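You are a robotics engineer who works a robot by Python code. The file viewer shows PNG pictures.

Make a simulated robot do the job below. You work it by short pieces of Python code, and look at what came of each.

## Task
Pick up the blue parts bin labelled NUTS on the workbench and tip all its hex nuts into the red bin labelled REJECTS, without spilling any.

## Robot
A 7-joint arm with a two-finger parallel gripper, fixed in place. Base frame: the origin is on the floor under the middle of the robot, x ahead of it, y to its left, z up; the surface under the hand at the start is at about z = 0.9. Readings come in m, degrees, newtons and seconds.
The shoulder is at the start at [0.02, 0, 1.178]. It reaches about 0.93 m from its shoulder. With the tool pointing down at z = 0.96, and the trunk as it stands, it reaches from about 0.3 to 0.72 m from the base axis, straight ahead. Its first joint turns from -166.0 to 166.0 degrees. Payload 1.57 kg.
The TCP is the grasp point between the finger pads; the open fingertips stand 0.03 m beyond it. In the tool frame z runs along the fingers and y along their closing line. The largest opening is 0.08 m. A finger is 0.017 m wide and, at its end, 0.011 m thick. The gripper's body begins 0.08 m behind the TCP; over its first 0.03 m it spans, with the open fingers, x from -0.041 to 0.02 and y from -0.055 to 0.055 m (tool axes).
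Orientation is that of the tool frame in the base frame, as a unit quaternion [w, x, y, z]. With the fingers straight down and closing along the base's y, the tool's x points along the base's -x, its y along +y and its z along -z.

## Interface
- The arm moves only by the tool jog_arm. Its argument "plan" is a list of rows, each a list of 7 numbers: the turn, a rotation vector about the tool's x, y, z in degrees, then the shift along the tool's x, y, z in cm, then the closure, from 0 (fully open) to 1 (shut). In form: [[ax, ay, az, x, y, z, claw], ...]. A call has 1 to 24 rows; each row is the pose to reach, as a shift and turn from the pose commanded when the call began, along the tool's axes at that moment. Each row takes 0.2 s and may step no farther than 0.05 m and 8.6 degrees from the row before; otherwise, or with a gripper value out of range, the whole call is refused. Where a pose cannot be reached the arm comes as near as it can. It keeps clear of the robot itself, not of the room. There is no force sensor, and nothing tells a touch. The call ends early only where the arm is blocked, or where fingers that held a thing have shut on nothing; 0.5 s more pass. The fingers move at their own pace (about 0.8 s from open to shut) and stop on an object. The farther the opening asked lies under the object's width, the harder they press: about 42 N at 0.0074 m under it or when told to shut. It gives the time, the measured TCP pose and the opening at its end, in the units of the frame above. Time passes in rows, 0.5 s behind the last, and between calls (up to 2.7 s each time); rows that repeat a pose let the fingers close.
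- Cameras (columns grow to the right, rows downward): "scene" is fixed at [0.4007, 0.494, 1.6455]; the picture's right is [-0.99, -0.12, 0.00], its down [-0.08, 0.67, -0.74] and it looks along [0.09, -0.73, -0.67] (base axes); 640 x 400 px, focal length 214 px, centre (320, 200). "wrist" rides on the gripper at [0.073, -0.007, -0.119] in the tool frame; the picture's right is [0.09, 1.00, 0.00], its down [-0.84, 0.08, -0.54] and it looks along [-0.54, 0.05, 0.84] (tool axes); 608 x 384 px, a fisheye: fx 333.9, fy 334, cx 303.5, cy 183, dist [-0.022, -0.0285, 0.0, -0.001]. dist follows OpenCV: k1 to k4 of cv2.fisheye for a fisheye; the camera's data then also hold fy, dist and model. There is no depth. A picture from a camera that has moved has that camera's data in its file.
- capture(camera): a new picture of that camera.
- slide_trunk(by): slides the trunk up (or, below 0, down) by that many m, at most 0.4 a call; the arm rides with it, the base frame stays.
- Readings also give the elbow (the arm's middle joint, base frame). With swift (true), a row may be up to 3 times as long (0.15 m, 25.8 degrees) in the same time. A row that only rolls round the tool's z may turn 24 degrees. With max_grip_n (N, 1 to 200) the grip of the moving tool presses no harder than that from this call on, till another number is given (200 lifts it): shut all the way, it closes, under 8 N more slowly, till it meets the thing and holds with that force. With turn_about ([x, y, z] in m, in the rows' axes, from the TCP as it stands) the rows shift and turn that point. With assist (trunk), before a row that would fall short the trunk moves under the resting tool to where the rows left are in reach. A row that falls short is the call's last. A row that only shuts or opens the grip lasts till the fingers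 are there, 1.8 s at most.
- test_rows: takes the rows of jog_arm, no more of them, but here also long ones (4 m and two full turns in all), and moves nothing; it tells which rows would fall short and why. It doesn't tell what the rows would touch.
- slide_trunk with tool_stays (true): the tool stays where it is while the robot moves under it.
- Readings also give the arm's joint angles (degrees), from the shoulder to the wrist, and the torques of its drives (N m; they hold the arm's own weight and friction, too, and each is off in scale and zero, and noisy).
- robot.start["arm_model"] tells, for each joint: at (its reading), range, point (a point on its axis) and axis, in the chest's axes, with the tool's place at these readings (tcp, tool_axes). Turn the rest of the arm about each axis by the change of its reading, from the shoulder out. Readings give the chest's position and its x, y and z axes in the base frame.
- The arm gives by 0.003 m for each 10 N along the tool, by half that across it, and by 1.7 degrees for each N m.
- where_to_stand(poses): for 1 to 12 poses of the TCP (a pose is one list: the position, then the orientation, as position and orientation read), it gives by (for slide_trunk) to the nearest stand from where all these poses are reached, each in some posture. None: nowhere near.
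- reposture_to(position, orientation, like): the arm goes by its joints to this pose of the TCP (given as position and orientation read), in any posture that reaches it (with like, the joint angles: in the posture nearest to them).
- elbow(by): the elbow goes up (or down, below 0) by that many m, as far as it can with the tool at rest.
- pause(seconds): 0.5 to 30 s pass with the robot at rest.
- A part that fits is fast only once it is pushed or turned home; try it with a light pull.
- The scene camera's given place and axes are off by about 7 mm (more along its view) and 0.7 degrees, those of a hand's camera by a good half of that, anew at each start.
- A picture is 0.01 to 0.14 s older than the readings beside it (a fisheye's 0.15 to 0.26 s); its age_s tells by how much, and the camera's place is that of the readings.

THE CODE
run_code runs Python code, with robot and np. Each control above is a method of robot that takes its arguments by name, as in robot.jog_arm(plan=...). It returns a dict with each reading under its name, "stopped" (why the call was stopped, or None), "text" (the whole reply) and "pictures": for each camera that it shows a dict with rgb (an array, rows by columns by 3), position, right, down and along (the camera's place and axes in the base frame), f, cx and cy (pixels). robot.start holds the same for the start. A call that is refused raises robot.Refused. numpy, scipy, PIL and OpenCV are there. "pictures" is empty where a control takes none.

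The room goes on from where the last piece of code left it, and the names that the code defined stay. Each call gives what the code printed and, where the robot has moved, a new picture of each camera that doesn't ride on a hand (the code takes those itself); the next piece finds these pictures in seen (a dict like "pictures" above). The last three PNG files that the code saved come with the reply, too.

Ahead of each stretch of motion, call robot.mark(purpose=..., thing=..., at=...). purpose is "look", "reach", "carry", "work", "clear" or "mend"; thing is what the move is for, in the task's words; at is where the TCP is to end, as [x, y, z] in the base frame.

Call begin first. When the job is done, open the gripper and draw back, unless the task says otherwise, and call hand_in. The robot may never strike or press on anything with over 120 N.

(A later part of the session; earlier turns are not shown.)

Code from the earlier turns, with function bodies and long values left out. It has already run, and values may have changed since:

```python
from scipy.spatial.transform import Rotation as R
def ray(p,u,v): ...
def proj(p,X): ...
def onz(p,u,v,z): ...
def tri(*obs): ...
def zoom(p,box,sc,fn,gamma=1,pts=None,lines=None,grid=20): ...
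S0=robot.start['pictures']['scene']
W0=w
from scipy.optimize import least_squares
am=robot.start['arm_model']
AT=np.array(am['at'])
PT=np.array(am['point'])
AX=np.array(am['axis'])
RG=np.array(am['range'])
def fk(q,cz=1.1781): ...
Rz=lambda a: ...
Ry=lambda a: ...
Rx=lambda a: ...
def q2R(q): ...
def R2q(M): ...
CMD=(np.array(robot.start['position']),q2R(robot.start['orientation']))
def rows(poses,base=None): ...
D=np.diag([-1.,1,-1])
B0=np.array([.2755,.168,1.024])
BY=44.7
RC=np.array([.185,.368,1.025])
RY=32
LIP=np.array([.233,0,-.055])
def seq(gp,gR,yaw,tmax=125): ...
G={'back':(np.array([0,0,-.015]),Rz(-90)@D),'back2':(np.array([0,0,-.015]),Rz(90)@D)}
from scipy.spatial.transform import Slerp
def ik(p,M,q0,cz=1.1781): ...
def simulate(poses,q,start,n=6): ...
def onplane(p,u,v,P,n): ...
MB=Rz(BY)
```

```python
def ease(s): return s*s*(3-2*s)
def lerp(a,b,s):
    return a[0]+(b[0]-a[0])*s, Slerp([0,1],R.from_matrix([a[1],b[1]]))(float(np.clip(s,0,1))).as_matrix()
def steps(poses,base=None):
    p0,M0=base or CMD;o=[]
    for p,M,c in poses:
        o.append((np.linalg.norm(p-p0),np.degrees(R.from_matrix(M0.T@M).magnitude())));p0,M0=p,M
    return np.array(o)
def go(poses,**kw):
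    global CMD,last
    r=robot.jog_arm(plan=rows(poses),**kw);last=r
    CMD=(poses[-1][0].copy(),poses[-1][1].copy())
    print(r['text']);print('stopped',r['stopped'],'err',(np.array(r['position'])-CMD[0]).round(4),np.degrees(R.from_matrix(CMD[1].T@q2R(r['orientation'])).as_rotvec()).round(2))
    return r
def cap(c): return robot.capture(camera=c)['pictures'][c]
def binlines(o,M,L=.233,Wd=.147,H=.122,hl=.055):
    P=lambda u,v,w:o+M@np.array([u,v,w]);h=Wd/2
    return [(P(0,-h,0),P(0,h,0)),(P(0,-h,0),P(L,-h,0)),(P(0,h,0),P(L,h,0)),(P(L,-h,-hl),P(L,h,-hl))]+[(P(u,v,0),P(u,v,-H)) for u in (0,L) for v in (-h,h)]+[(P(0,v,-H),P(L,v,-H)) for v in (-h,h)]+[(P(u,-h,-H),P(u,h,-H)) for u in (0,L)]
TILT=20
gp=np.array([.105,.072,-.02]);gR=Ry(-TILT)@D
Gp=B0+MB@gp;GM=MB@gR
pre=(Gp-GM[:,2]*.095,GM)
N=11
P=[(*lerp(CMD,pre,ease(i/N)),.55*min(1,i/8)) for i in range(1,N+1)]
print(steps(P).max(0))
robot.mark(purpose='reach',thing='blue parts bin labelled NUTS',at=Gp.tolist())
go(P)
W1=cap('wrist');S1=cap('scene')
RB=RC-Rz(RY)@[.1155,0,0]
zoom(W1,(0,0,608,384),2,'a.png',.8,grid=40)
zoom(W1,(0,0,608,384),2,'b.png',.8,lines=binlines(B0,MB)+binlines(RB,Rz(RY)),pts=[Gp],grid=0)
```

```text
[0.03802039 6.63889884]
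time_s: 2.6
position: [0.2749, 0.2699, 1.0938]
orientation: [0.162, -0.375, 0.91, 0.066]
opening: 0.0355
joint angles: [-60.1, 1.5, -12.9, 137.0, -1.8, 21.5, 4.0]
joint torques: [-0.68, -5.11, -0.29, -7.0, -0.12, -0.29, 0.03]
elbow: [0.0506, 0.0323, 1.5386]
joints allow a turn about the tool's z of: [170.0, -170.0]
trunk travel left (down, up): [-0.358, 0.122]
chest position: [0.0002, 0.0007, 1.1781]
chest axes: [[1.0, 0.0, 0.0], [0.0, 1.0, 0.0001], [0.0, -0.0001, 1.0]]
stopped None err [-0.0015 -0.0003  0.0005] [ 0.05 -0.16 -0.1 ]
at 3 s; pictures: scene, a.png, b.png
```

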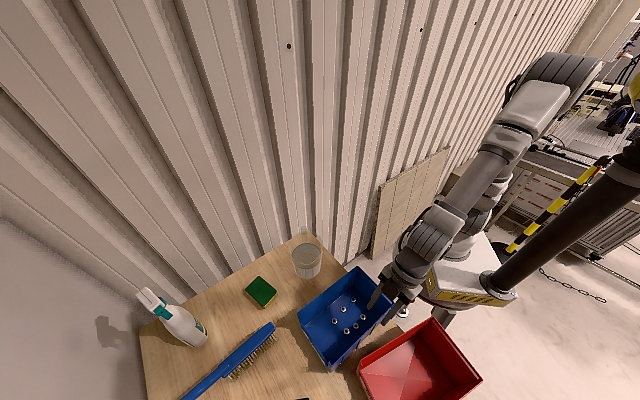

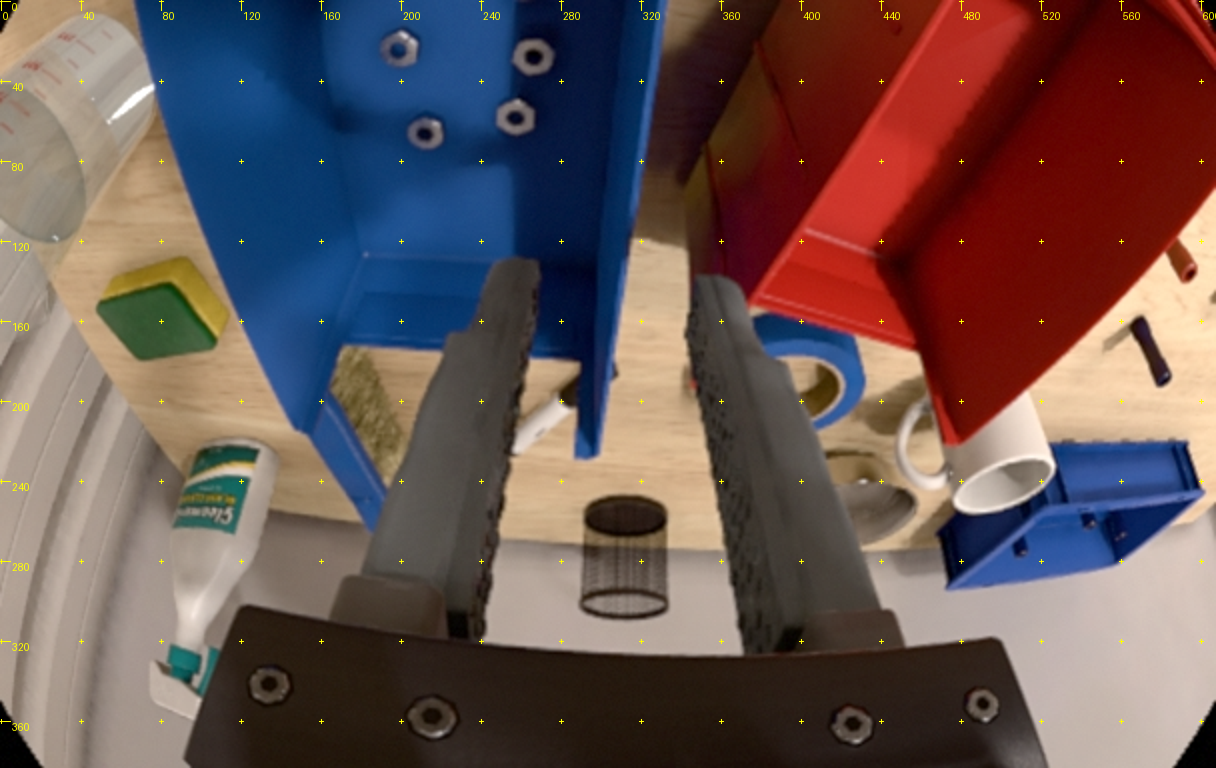

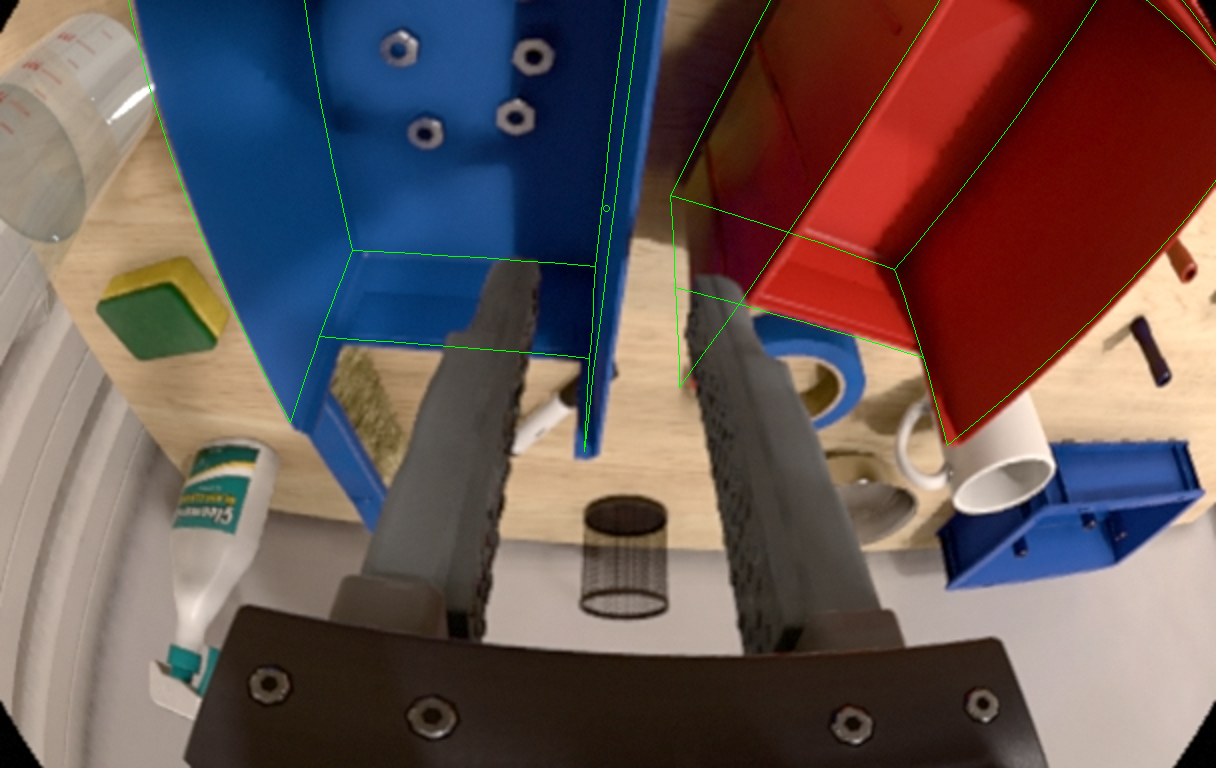

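```python
zoom(W1,(240,0,400,240),5,'a.png',.6)
zoom(W1,(130,100,320,240),6,'b.png',.6)
zoom(S1,(285,235,495,400),6,'c.png',.7,pts=[np.array(last['position'])+q2R(last['orientation'])@[0,y,.03] for y in (-.018,.018)])
for uv in [(329.5,0),(316,110),(297.5,228),(147,214),(68,0)]:
    print(uv,(MB.T@(onz(W1,*uv,1.024)-B0)).round(4))
print(tri((W1,147,214),(W0,241,226),(S0,296.7,313)))
print(tri((W1,299,228),(W0,307,182),(S0,329.5,366.5)))
print(tri((W1,478,221),(W0,394,100)))
print(tri((W1,212.5,66),(W0,235.5,141.3),(S0,333.8,320.7)),tri((W1,212.5,66),(W0,235.5,141.3)))
tp=np.array(last['position']);tM=q2R(last['orientation'])
print(proj(W1,[tp+tM@[x,y,.03] for x in (.0085,-.0085) for y in (-.0178,.0178)]))
print(MB.T@(tp-B0))
```

```text
(329.5, 0) [0.0205 0.0781 0.    ]
(316, 110) [0.0924 0.0797 0.    ]
(297.5, 228) [0.2377 0.0794 0.    ]
(147, 214) [ 0.2389 -0.0728  0.    ]
(68, 0) [ 0.0118 -0.0699  0.    ]
(array([0.4891, 0.2814, 1.0278]), [0.0005, 0.0006, 0.0008])
(array([0.3887, 0.387 , 1.0266]), [0.0046, 0.0019, 0.003])
(array([0.2422, 0.4925, 1.0263]), [0.0019, 0.0019])
(array([0.385 , 0.2533, 0.9154]), [0.0018, 0.0013, 0.003]) (array([0.3846, 0.2547, 0.9145]), [0.0004, 0.0004])
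[[269.05005868 128.15847318]
 [342.2289691  134.43357785]
 [267.55467082 158.86557629]
 [337.30464192 164.53883788]]
[0.07124944 0.0728525  0.0698    ]
at 3 s; pictures: a.png, b.png, c.png
```

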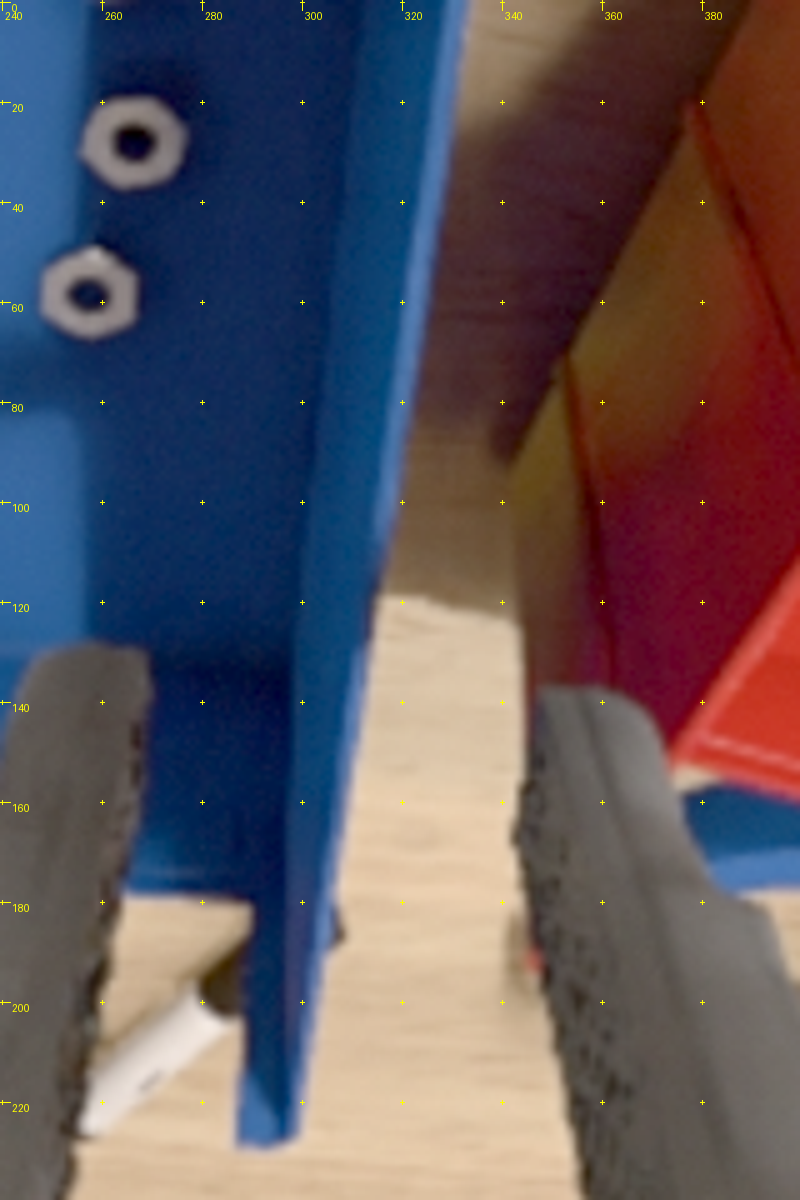

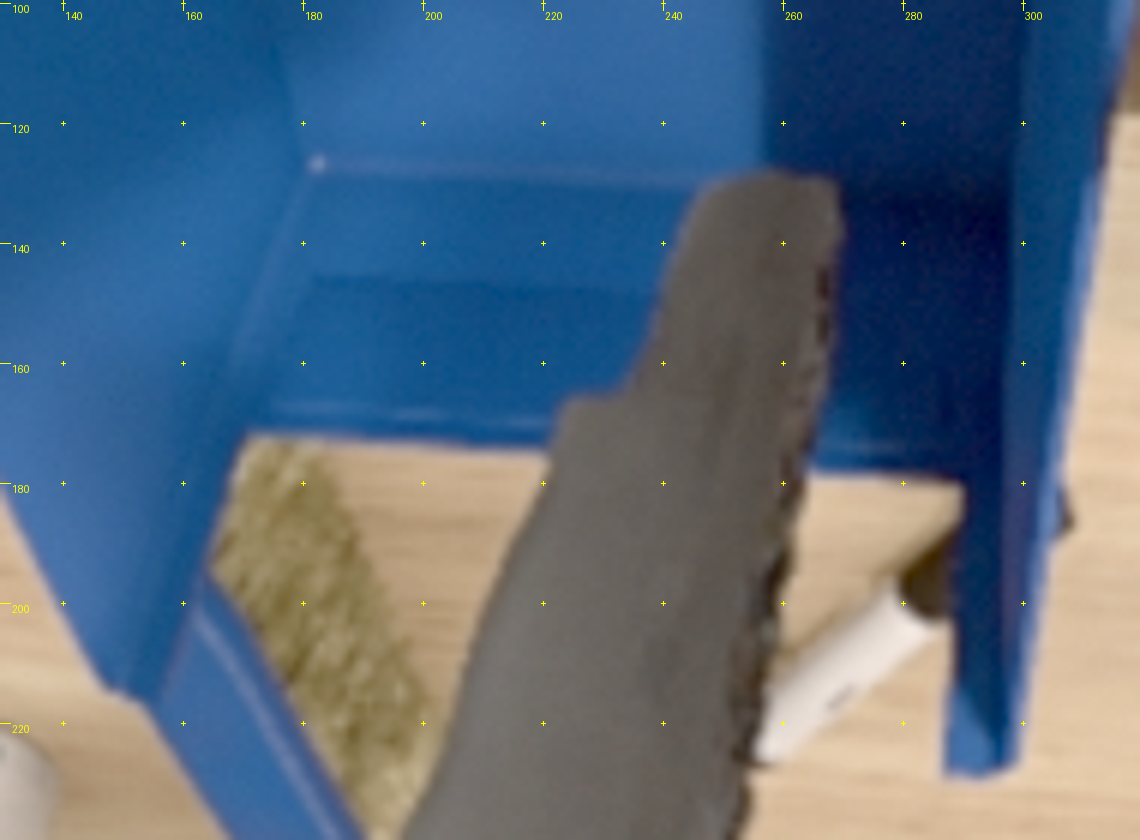

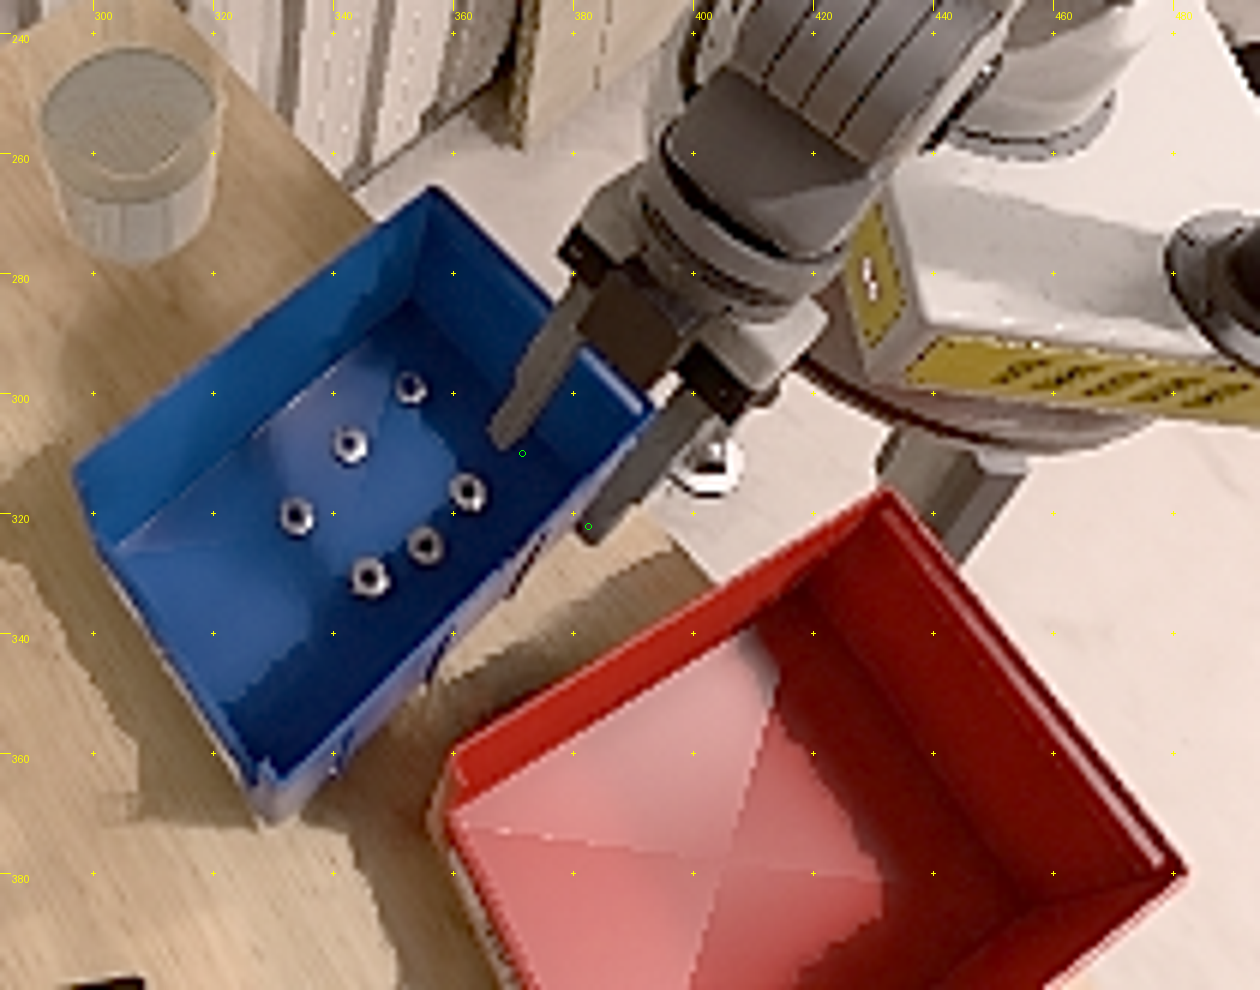

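```python
gp=np.array([.107,.0767,-.02]);Gp=B0+MB@gp
N=6
P=[(*lerp(CMD,(Gp,GM),ease(i/N)),.55+.2*i/N) for i in range(1,N+1)]+[(Gp,GM,1)]
robot.mark(purpose='reach',thing='blue parts bin labelled NUTS',at=Gp.tolist())
go(P)
W2=cap('wrist');S2=cap('scene')
zoom(W2,(0,0,608,384),2,'a.png',.7,grid=40)
zoom(S2,(285,235,495,400),6,'b.png',.7)
```

```text
time_s: 4.7
position: [0.2977, 0.2977, 1.0074]
orientation: [0.162, -0.377, 0.91, 0.058]
opening: 0.0026
joint angles: [-56.2, 19.1, -8.8, 134.7, 7.4, 6.7, -3.8]
joint torques: [0.47, -6.09, -0.6, -4.96, 0.06, -0.14, 0.13]
elbow: [0.1094, 0.1224, 1.5094]
joints allow a turn about the tool's z of: [240.0, -240.0]
trunk travel left (down, up): [-0.358, 0.122]
chest position: [0.0, 0.0009, 1.1781]
chest axes: [[1.0, 0.0, 0.0002], [0.0, 1.0, -0.0001], [-0.0002, 0.0001, 1.0]]
stopped None err [ 0.0001 -0.0001  0.0034] [ 0.85  0.2  -0.46]
at 5 s; pictures: scene, a.png, b.png
```

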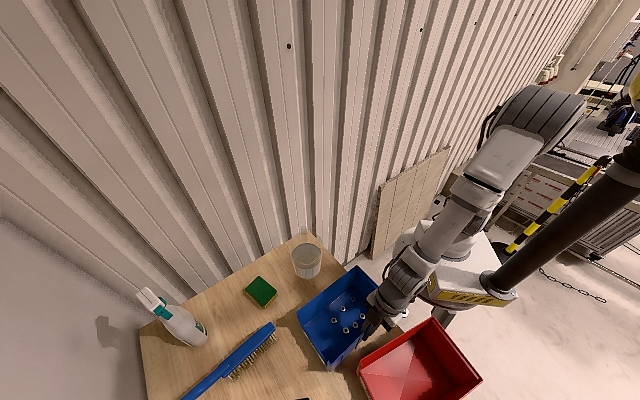

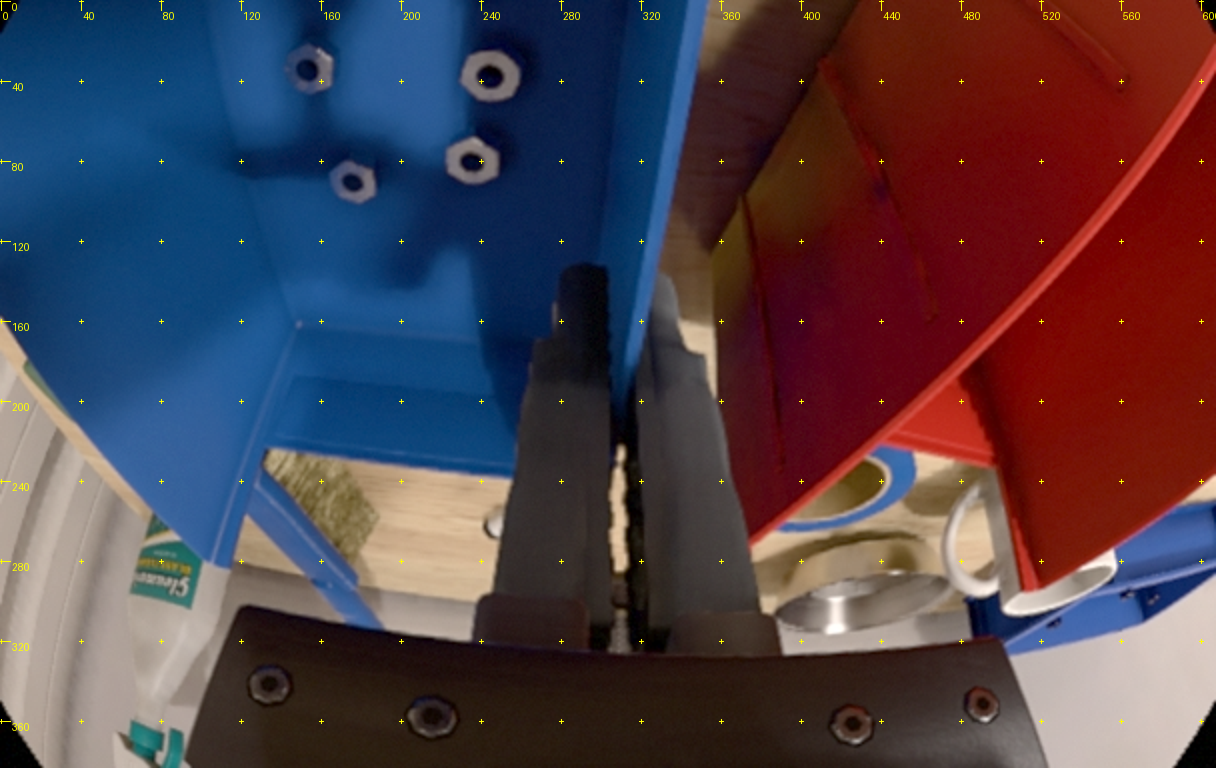

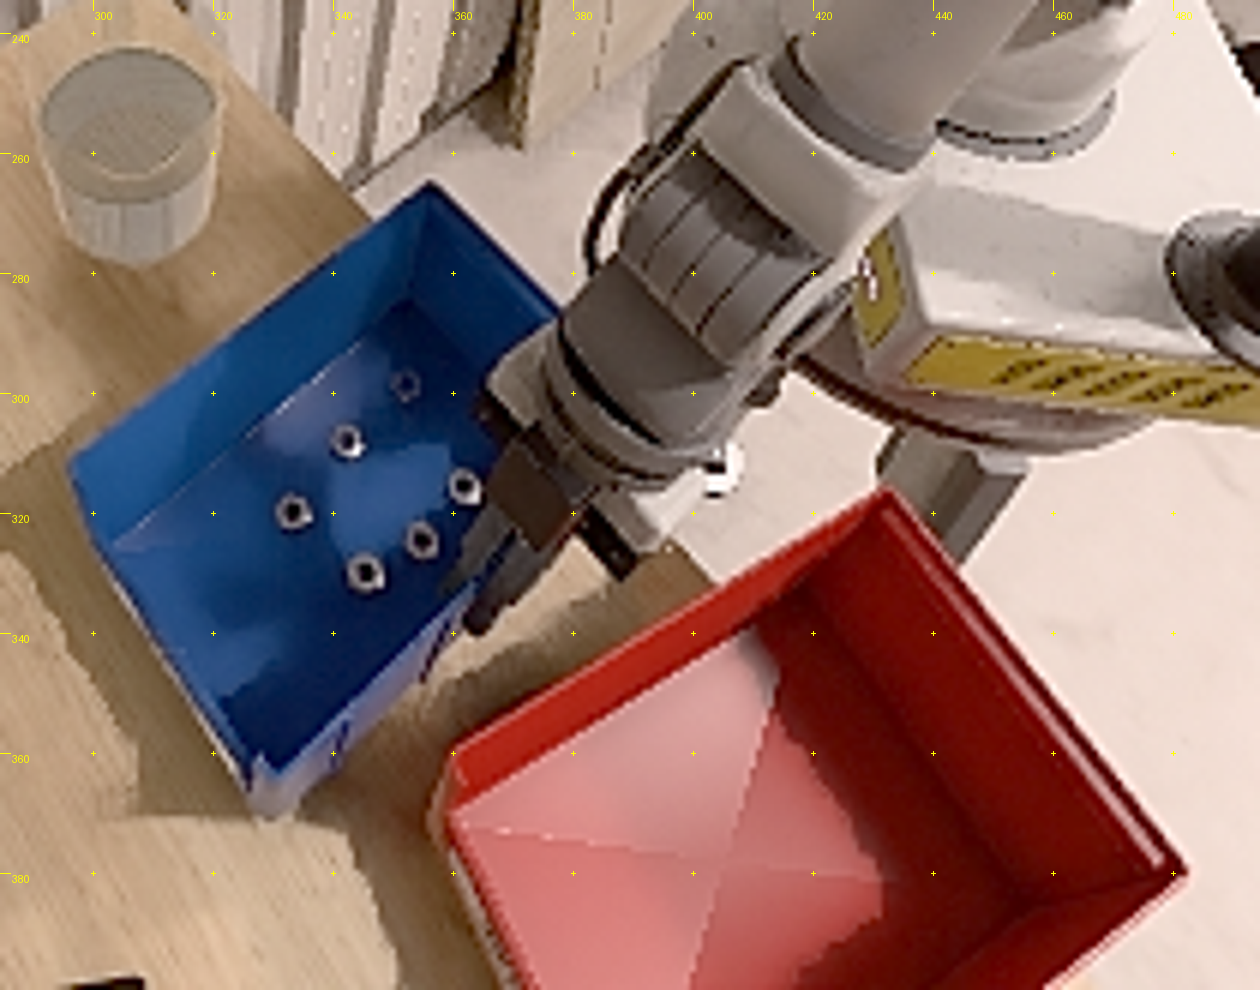

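```python
GRIP=(np.array(last['position']),q2R(last['orientation']))
up=(Gp+[0,0,.16],GM)
N=8
P=[(*lerp(CMD,up,ease(i/N)),1) for i in range(1,N+1)]
robot.mark(purpose='carry',thing='blue parts bin labelled NUTS',at=up[0].tolist())
go(P)
W3=cap('wrist');S3=cap('scene')
# bin frame in the tool
B0r=B0+MB@[.002,.003,.003]
bo=GRIP[1].T@(B0r-GRIP[0]);bM=GM.T@MB
def binpose(r=None):
    r=r or last;M=q2R(r['orientation']);return np.array(r['position'])+M@bo,M@bM
zoom(W3,(0,0,608,384),2,'a.png',.7,grid=40,lines=binlines(*binpose()))
zoom(S3,(265,190,495,400),5,'b.png',.7,lines=binlines(*binpose()))
```

```text
time_s: 7.0
position: [0.2972, 0.2984, 1.1662]
orientation: [0.16, -0.375, 0.911, 0.067]
opening: 0.0025
joint angles: [-64.0, -0.8, -16.4, 124.8, -1.7, 36.2, 3.9]
joint torques: [-0.35, -5.96, -0.06, -10.44, -0.46, -0.53, -0.16]
elbow: [0.0425, 0.0207, 1.5388]
joints allow a turn about the tool's z of: [160.0, -170.0]
trunk travel left (down, up): [-0.358, 0.122]
chest position: [0.0003, 0.0009, 1.1786]
chest axes: [[1.0, 0.0, -0.0001], [0.0, 1.0, -0.0001], [0.0001, 0.0001, 1.0]]
stopped None err [-0.0004  0.0006  0.0022] [-0.14  0.03 -0.02]
at 7 s; pictures: scene, a.png, b.png
```

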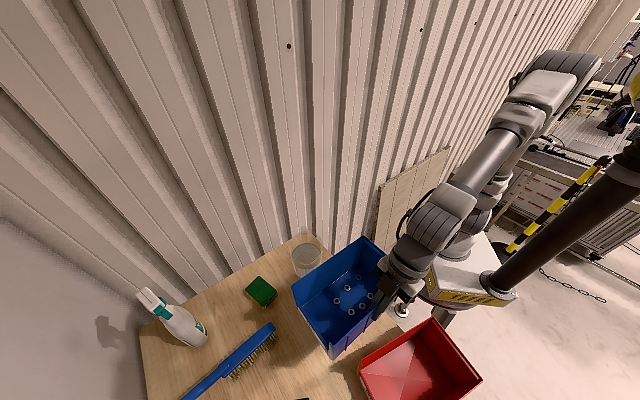

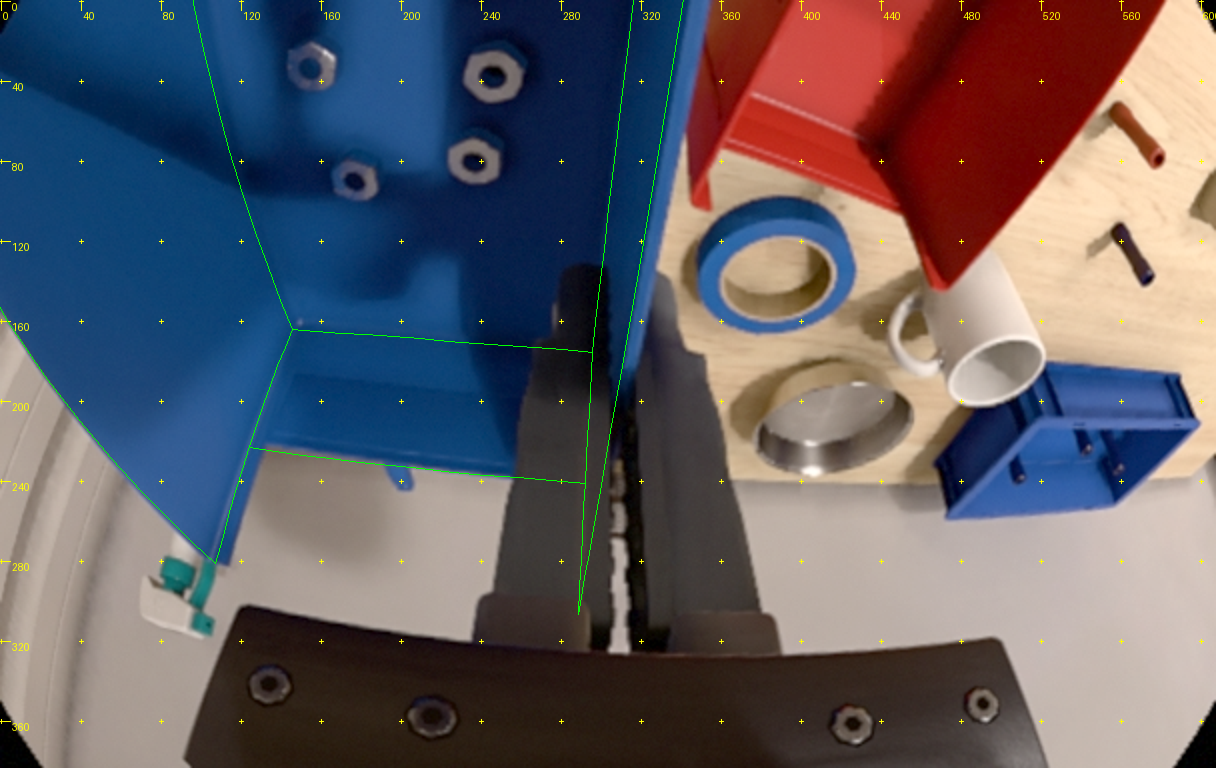

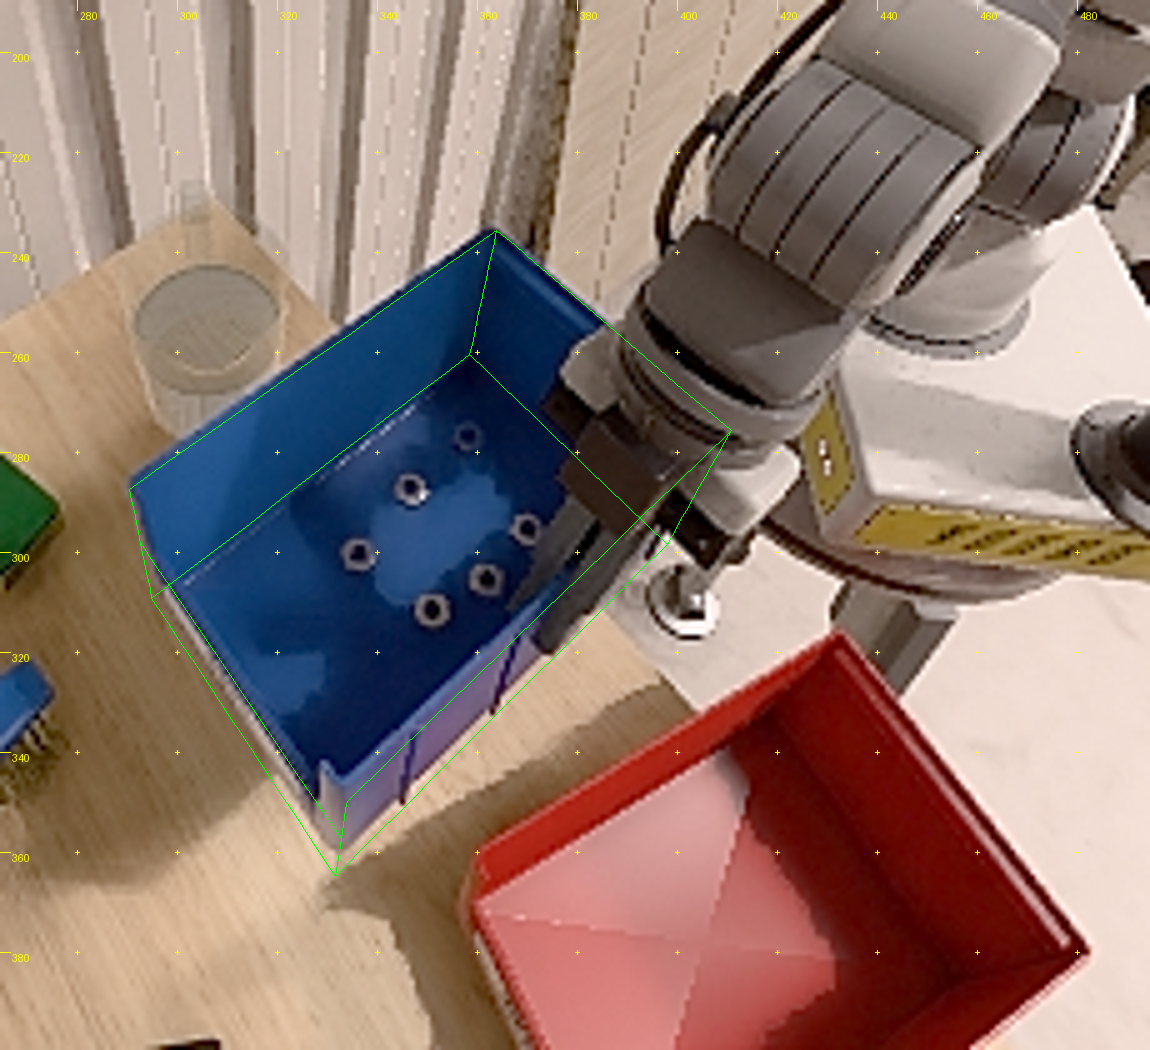

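```python
RC=np.array([.185,.370,1.027]);MR=Rz(32);RB=RC-MR@[.1165,0,0]
bo=GM.T@(MB@np.array([-.105,-.0745,.020]))   # back-wall top centre, in the tool
LIP=np.array([.233,0,-.055])
PY=-58;fw=Rz(PY)[:,0]
LIPXY=RC-fw*.027-MR[:,0]*.008
def tool_from(lip,yaw,th):
    M=Rz(yaw)@Ry(th);o=lip-M@LIP;T=M@bM.T
    return o-T@bo,T,1
def lipz(th): return RC[2]+.022+(.07 if th<90 else .02)*np.cos(np.radians(th))+.013*max(0,1-th/40)
def pour(th): return tool_from(np.array([*LIPXY[:2],lipz(th)]),PY,th)
o0=CMD[0]+CMD[1]@bo;lip0=o0+MB@LIP
print(lip0,lipz(0))
def carry(s,th):
    xy=lip0[:2]+(LIPXY[:2]-lip0[:2])*s
    return tool_from(np.array([*xy,lipz(th)+(lip0[2]-lipz(0))*(1-s)]),BY+(PY-BY)*s,th)
PC=[carry(ease(min(1,i/20)),60*ease(np.clip((i-9)/15,0,1))) for i in range(1,25)]
print(steps(PC).round(3).T)
def clear(pose):
    p,T,_=pose;o=p+T@bo;M=T@bM
    g=lambda a,b,n:np.linspace(a,b,n)
    pts=[(u,v,w) for u in g(0,.235,24) for v in (-.078,.078) for w in g(-.125,0,13)]+[(u,v,-.125) for u in g(0,.235,24) for v in g(-.075,.075,15)]+[(.237,v,w) for v in g(-.075,.075,15) for w in g(-.125,-.055,8)]
    X=(np.array(pts)@M.T+o-RC)@MR
    dx=np.abs(X[:,0])-.1165;dy=np.abs(X[:,1])-.074
    dxy=np.where((dx<0)&(dy<0),-np.maximum(dx,dy),np.hypot(np.maximum(dx,0),np.maximum(dy,0)))
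    return np.hypot(dxy,np.maximum(X[:,2],0)).min().round(3)
print([float(clear(p)) for p in PC])
PP=[pour(t) for t in (70,80,90,100,110,120,130,140)]
print([float(clear(p)) for p in PP])
print(robot.test_rows(plan=rows(PC[1::2]+PP))['text'])
simulate(PC[1::2]+PP,np.array(last['joint angles']),CMD,2)
```

```text
[0.44099041 0.33486151 1.129     ] 1.132
[[0.003 0.01  0.015 0.019 0.022 0.024 0.025 0.025 0.025 0.023 0.02  0.017 0.014 0.011 0.008 0.007 0.007 0.009 0.01  0.01  0.009 0.007 0.005 0.002]
 [0.745 2.131 3.363 4.442 5.366 6.136 6.753 7.215 7.523 7.715 7.972 8.224 8.39  8.419 8.282 7.962 7.457 6.777 5.958 5.086 4.284 3.324 2.151 0.764]]
[0.042, 0.038, 0.033, 0.032, 0.032, 0.033, 0.033, 0.033, 0.033, 0.033, 0.033, 0.032, 0.03, 0.032, 0.036, 0.033, 0.027, 0.021, 0.019, 0.019, 0.02, 0.021, 0.022, 0.022]
[0.023, 0.022, 0.018, 0.023, 0.026, 0.03, 0.028, 0.015]
every row is in reach
[-65.  -1. -15. 125.  -5.  36.  12.] e0.00 tcp [0.29 0.31 1.16] wr [0.23 0.26 1.38] el [0.04 0.02 1.54]
[-69.   1. -11. 123. -13.  38.  32.] e0.01 tcp [0.26 0.33 1.16] wr [0.2  0.29 1.38] el [0.04 0.03 1.54]
[-75.   5.  -8. 119. -19.  44.  57.] e0.01 tcp [0.23 0.37 1.16] wr [0.16 0.34 1.38] el [0.04 0.06 1.53]
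[-81.  11.  -8. 110. -21.  52.  78.] e0.00 tcp [0.21 0.41 1.17] wr [0.13 0.4  1.38] el [0.04 0.1  1.52]
[-85.  19.  -8.  98. -19.  62.  93.] e0.00 tcp [0.18 0.45 1.17] wr [0.11 0.46 1.38] el [0.04 0.15 1.51]
[-85.  26.  -9.  86. -10.  71. 102.] e0.00 tcp [0.17 0.48 1.18] wr [0.12 0.5  1.4 ] el [0.04 0.19 1.49]
[-81.  28.  -9.  79.  -0.  75. 109.] e0.00 tcp [0.17 0.5  1.19] wr [0.16 0.51 1.42] el [0.06 0.19 1.48]
[-76.  25.  -9.  82.  11.  71. 112.] e0.00 tcp [0.18 0.51 1.2 ] wr [0.2  0.49 1.43] el [0.07 0.18 1.49]
[-71.  19.  -8.  91.  22.  63. 109.] e0.00 tcp [0.19 0.49 1.21] wr [0.23 0.43 1.42] el [0.07 0.14 1.51]
[-65.  15.  -7.  99.  34.  57.  99.] e0.00 tcp [0.2  0.48 1.21] wr [0.26 0.38 1.41] el [0.08 0.11 1.52]
[-59.  13.  -7. 105.  45.  57.  87.] e0.00 tcp [0.21 0.46 1.21] wr [0.28 0.35 1.39] el [0.08 0.1  1.52]
[-57.  13.  -7. 106.  49.  57.  82.] e0.00 tcp [0.21 0.46 1.21] wr [0.29 0.33 1.38] el [0.08 0.09 1.52]
[-51.  14.  -7. 112.  62.  60.  66.] e0.00 tcp [0.22 0.44 1.21] wr [0.31 0.29 1.35] el [0.1  0.09 1.52]
[-45.  16.  -7. 117.  72.  67.  52.] e0.00 tcp [0.23 0.42 1.19] wr [0.34 0.25 1.31] el [0.12 0.09 1.51]
[-39.  22.  -7. 120.  79.  76.  40.] e0.00 tcp [0.25 0.4  1.18] wr [0.36 0.22 1.25] el [0.15 0.1  1.5 ]
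[-34.  28.  -6. 121.  83.  86.  31.] e0.00 tcp [0.26 0.38 1.17] wr [0.37 0.19 1.2 ] el [0.19 0.11 1.48]
[-29.  36.  -5. 121.  85.  95.  23.] e0.00 tcp [0.27 0.36 1.15] wr [0.39 0.17 1.15] el [0.23 0.11 1.45]
[-25.  45.  -2. 119.  85. 104.  17.] e0.00 tcp [0.28 0.35 1.13] wr [0.39 0.16 1.09] el [0.27 0.12 1.41]
[-22.  54.   0. 115.  84. 111.  11.] e0.00 tcp [0.28 0.34 1.11] wr [0.4  0.16 1.03] el [0.31 0.12 1.36]
[-17.  63.   7. 111.  82. 115.   8.] e0.00 tcp [0.29 0.33 1.09] wr [0.39 0.16 0.98] el [0.34 0.1  1.31]
at 7 s; pictures: scene
```

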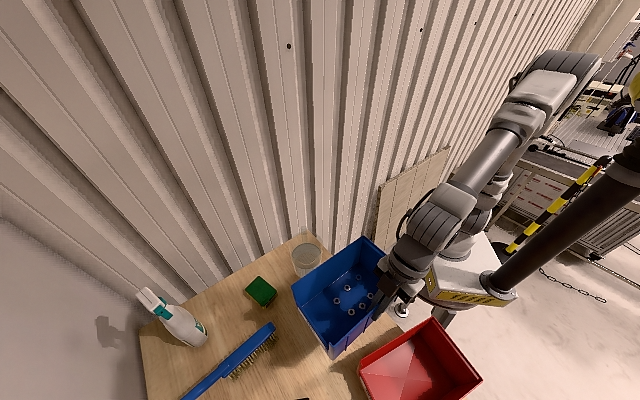

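```python
robot.mark(purpose='carry',thing='blue parts bin labelled NUTS',at=PC[-1][0].tolist())
go(PC)
def show():
    global W,S
    W=cap('wrist');S=cap('scene')
    zoom(W,(0,0,608,384),2,'a.png',.7,grid=0)
    zoom(S,(320,220,580,400),5,'b.png',.7,grid=0)
    zoom(W,(0,0,608,384),2,'c.png',.7,grid=40,lines=binlines(*binpose())+binlines(RB,MR))
show()
o,M=binpose();print(MR.T@(o+M@LIP-RC))
```

```text
time_s: 12.5
position: [0.2068, 0.4576, 1.2116]
orientation: [-0.297, 0.455, 0.823, 0.164]
opening: 0.0025
joint angles: [-41.3, 13.1, 12.1, 106.2, 43.7, 54.1, 86.3]
joint torques: [0.44, -8.16, 0.68, -10.12, 1.74, 0.3, 0.21]
elbow: [0.1008, 0.081, 1.5203]
joints allow a turn about the tool's z of: [90.0, -340.0]
trunk travel left (down, up): [-0.358, 0.122]
chest position: [0.0002, 0.001, 1.1782]
chest axes: [[1.0, 0.0, 0.0], [0.0, 1.0, -0.0002], [0.0, 0.0002, 1.0]]
stopped None err [-0.0024  0.0009 -0.0008] [ 0.1  -0.32 -0.09]
[-0.00955259  0.02814816  0.05646553]
at 12 s; pictures: scene, a.png, b.png, c.png
```

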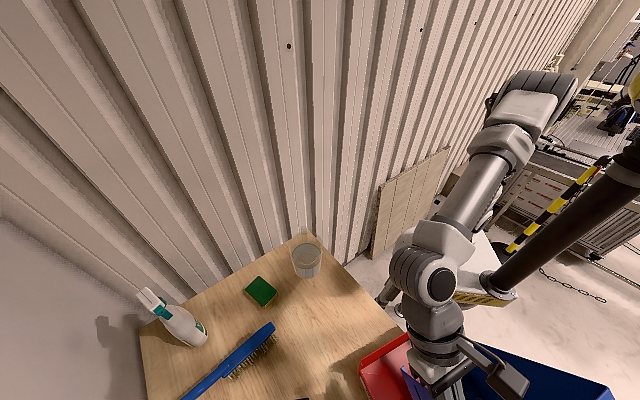

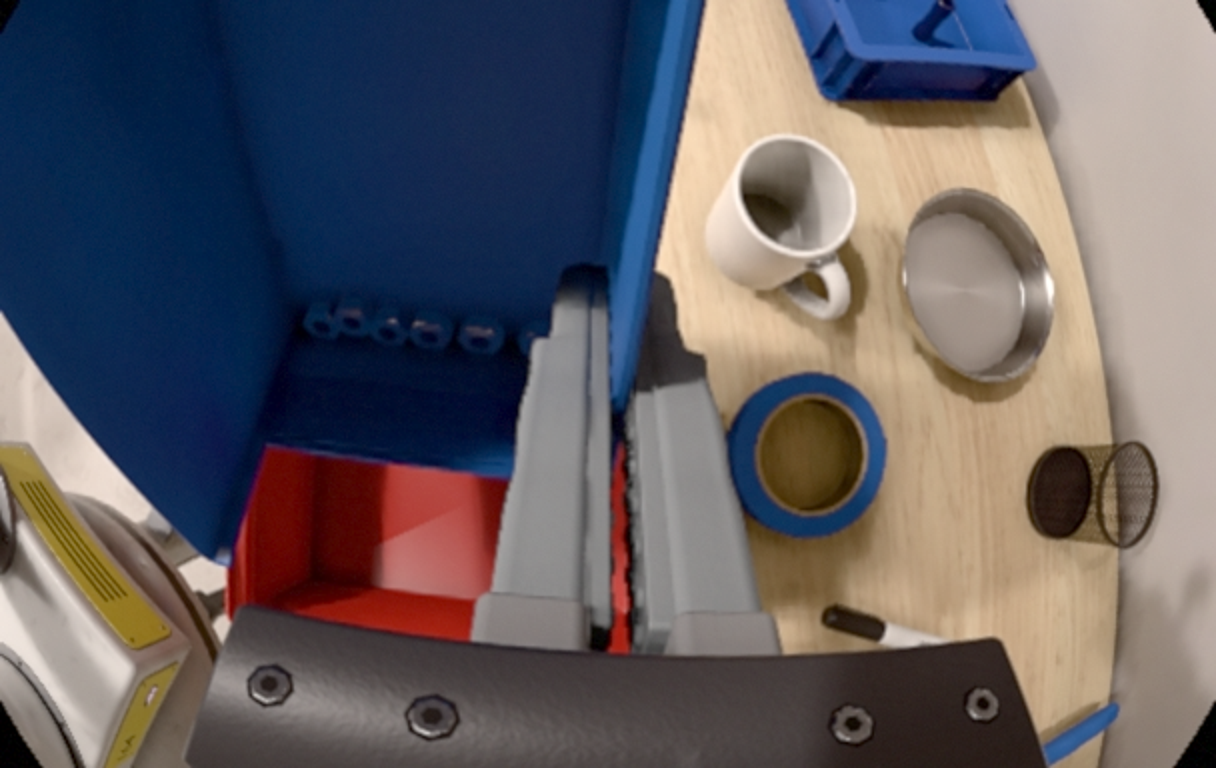

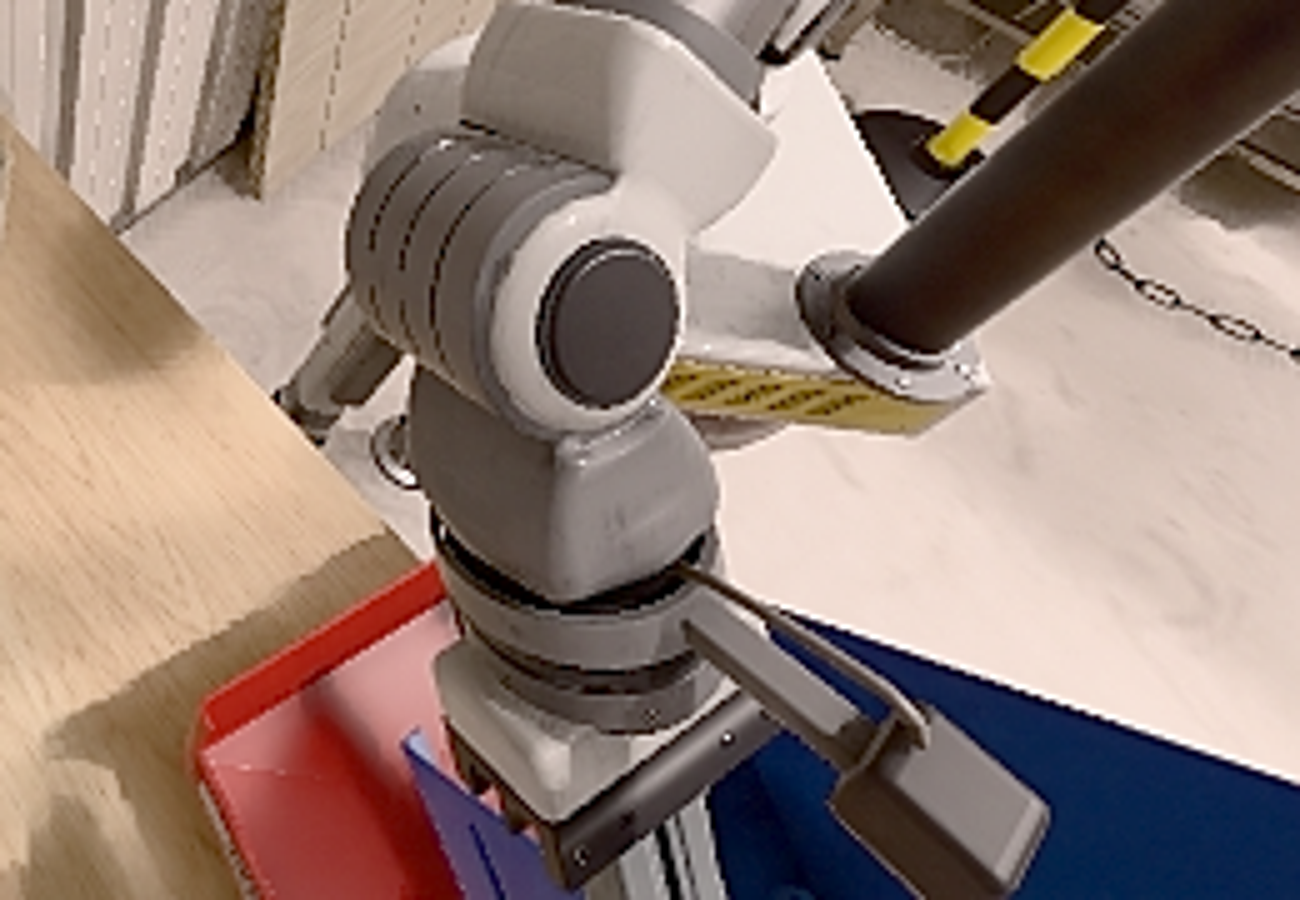

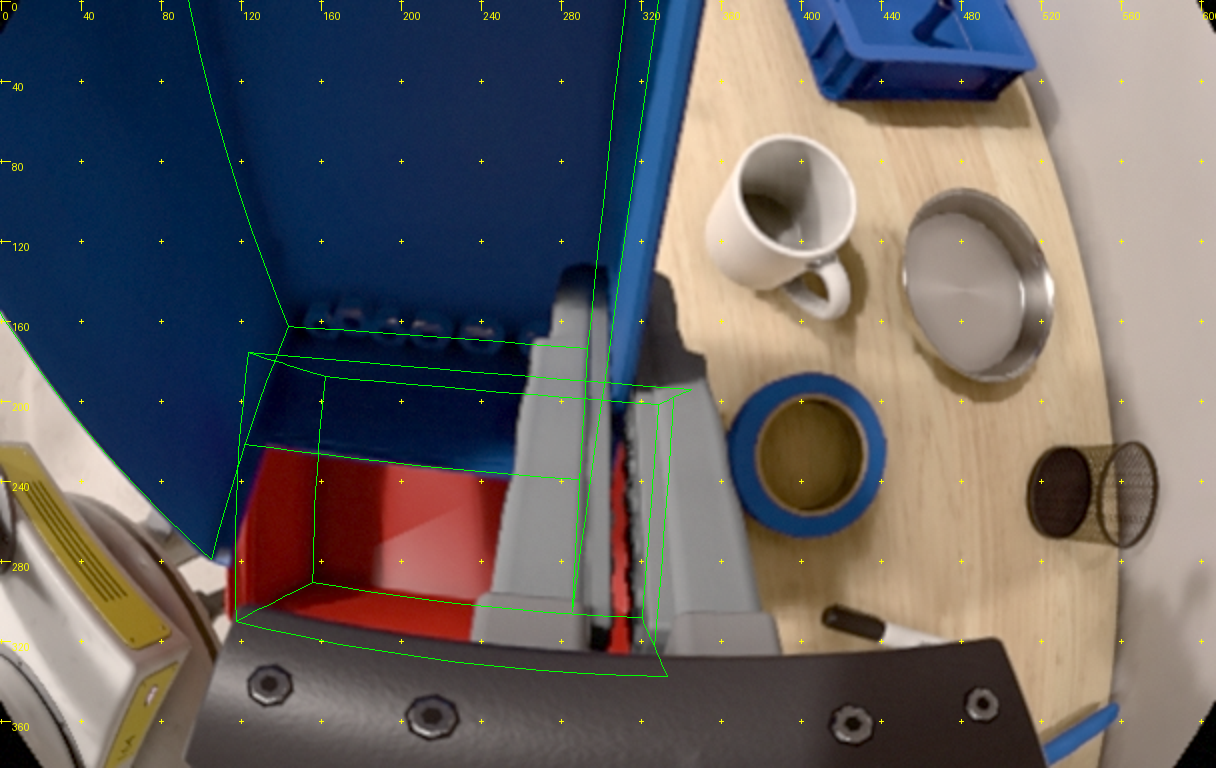

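```python
from scipy.interpolate import CubicHermiteSpline as CH
f=CH([0,4,9,19],[60,76,101,122],[0,6,3.3,0])
P=[pour(float(f(i))) for i in range(1,20)]
print(f(np.arange(1,20)).round(1),steps(P).max(0))
t=robot.test_rows(plan=rows(P))['text'];print(t)
if t.startswith('every'):
    robot.mark(purpose='work',thing='hex nuts into the red bin labelled REJECTS',at=P[-1][0].tolist())
    go(P);show()
```

```text
[ 61.4  65.   70.1  76.   81.9  87.5  92.7  97.2 101.  104.3 107.4 110.4 113.1 115.6 117.8 119.5 120.9 121.7 122. ] [0.01587126 5.912     ]
every row is in reach
time_s: 16.5
position: [0.2769, 0.3461, 1.1295]
orientation: [0.68, -0.304, -0.552, -0.376]
opening: 0.0025
joint angles: [-10.3, 47.6, 15.0, 118.2, 79.2, 94.0, 17.0]
joint torques: [0.06, -10.22, 2.06, -3.35, 0.83, 1.4, 0.28]
elbow: [0.3034, 0.0584, 1.3977]
joints allow a turn about the tool's z of: [150.0, -190.0]
trunk travel left (down, up): [-0.358, 0.122]
chest position: [0.0004, 0.0009, 1.1782]
chest axes: [[1.0, 0.0, -0.0002], [0.0, 1.0, -0.0002], [0.0002, 0.0002, 1.0]]
stopped None err [-0.0019  0.0007  0.0011] [ 0.21 -0.08 -0.05]
at 17 s; pictures: scene, a.png, b.png, c.png
```

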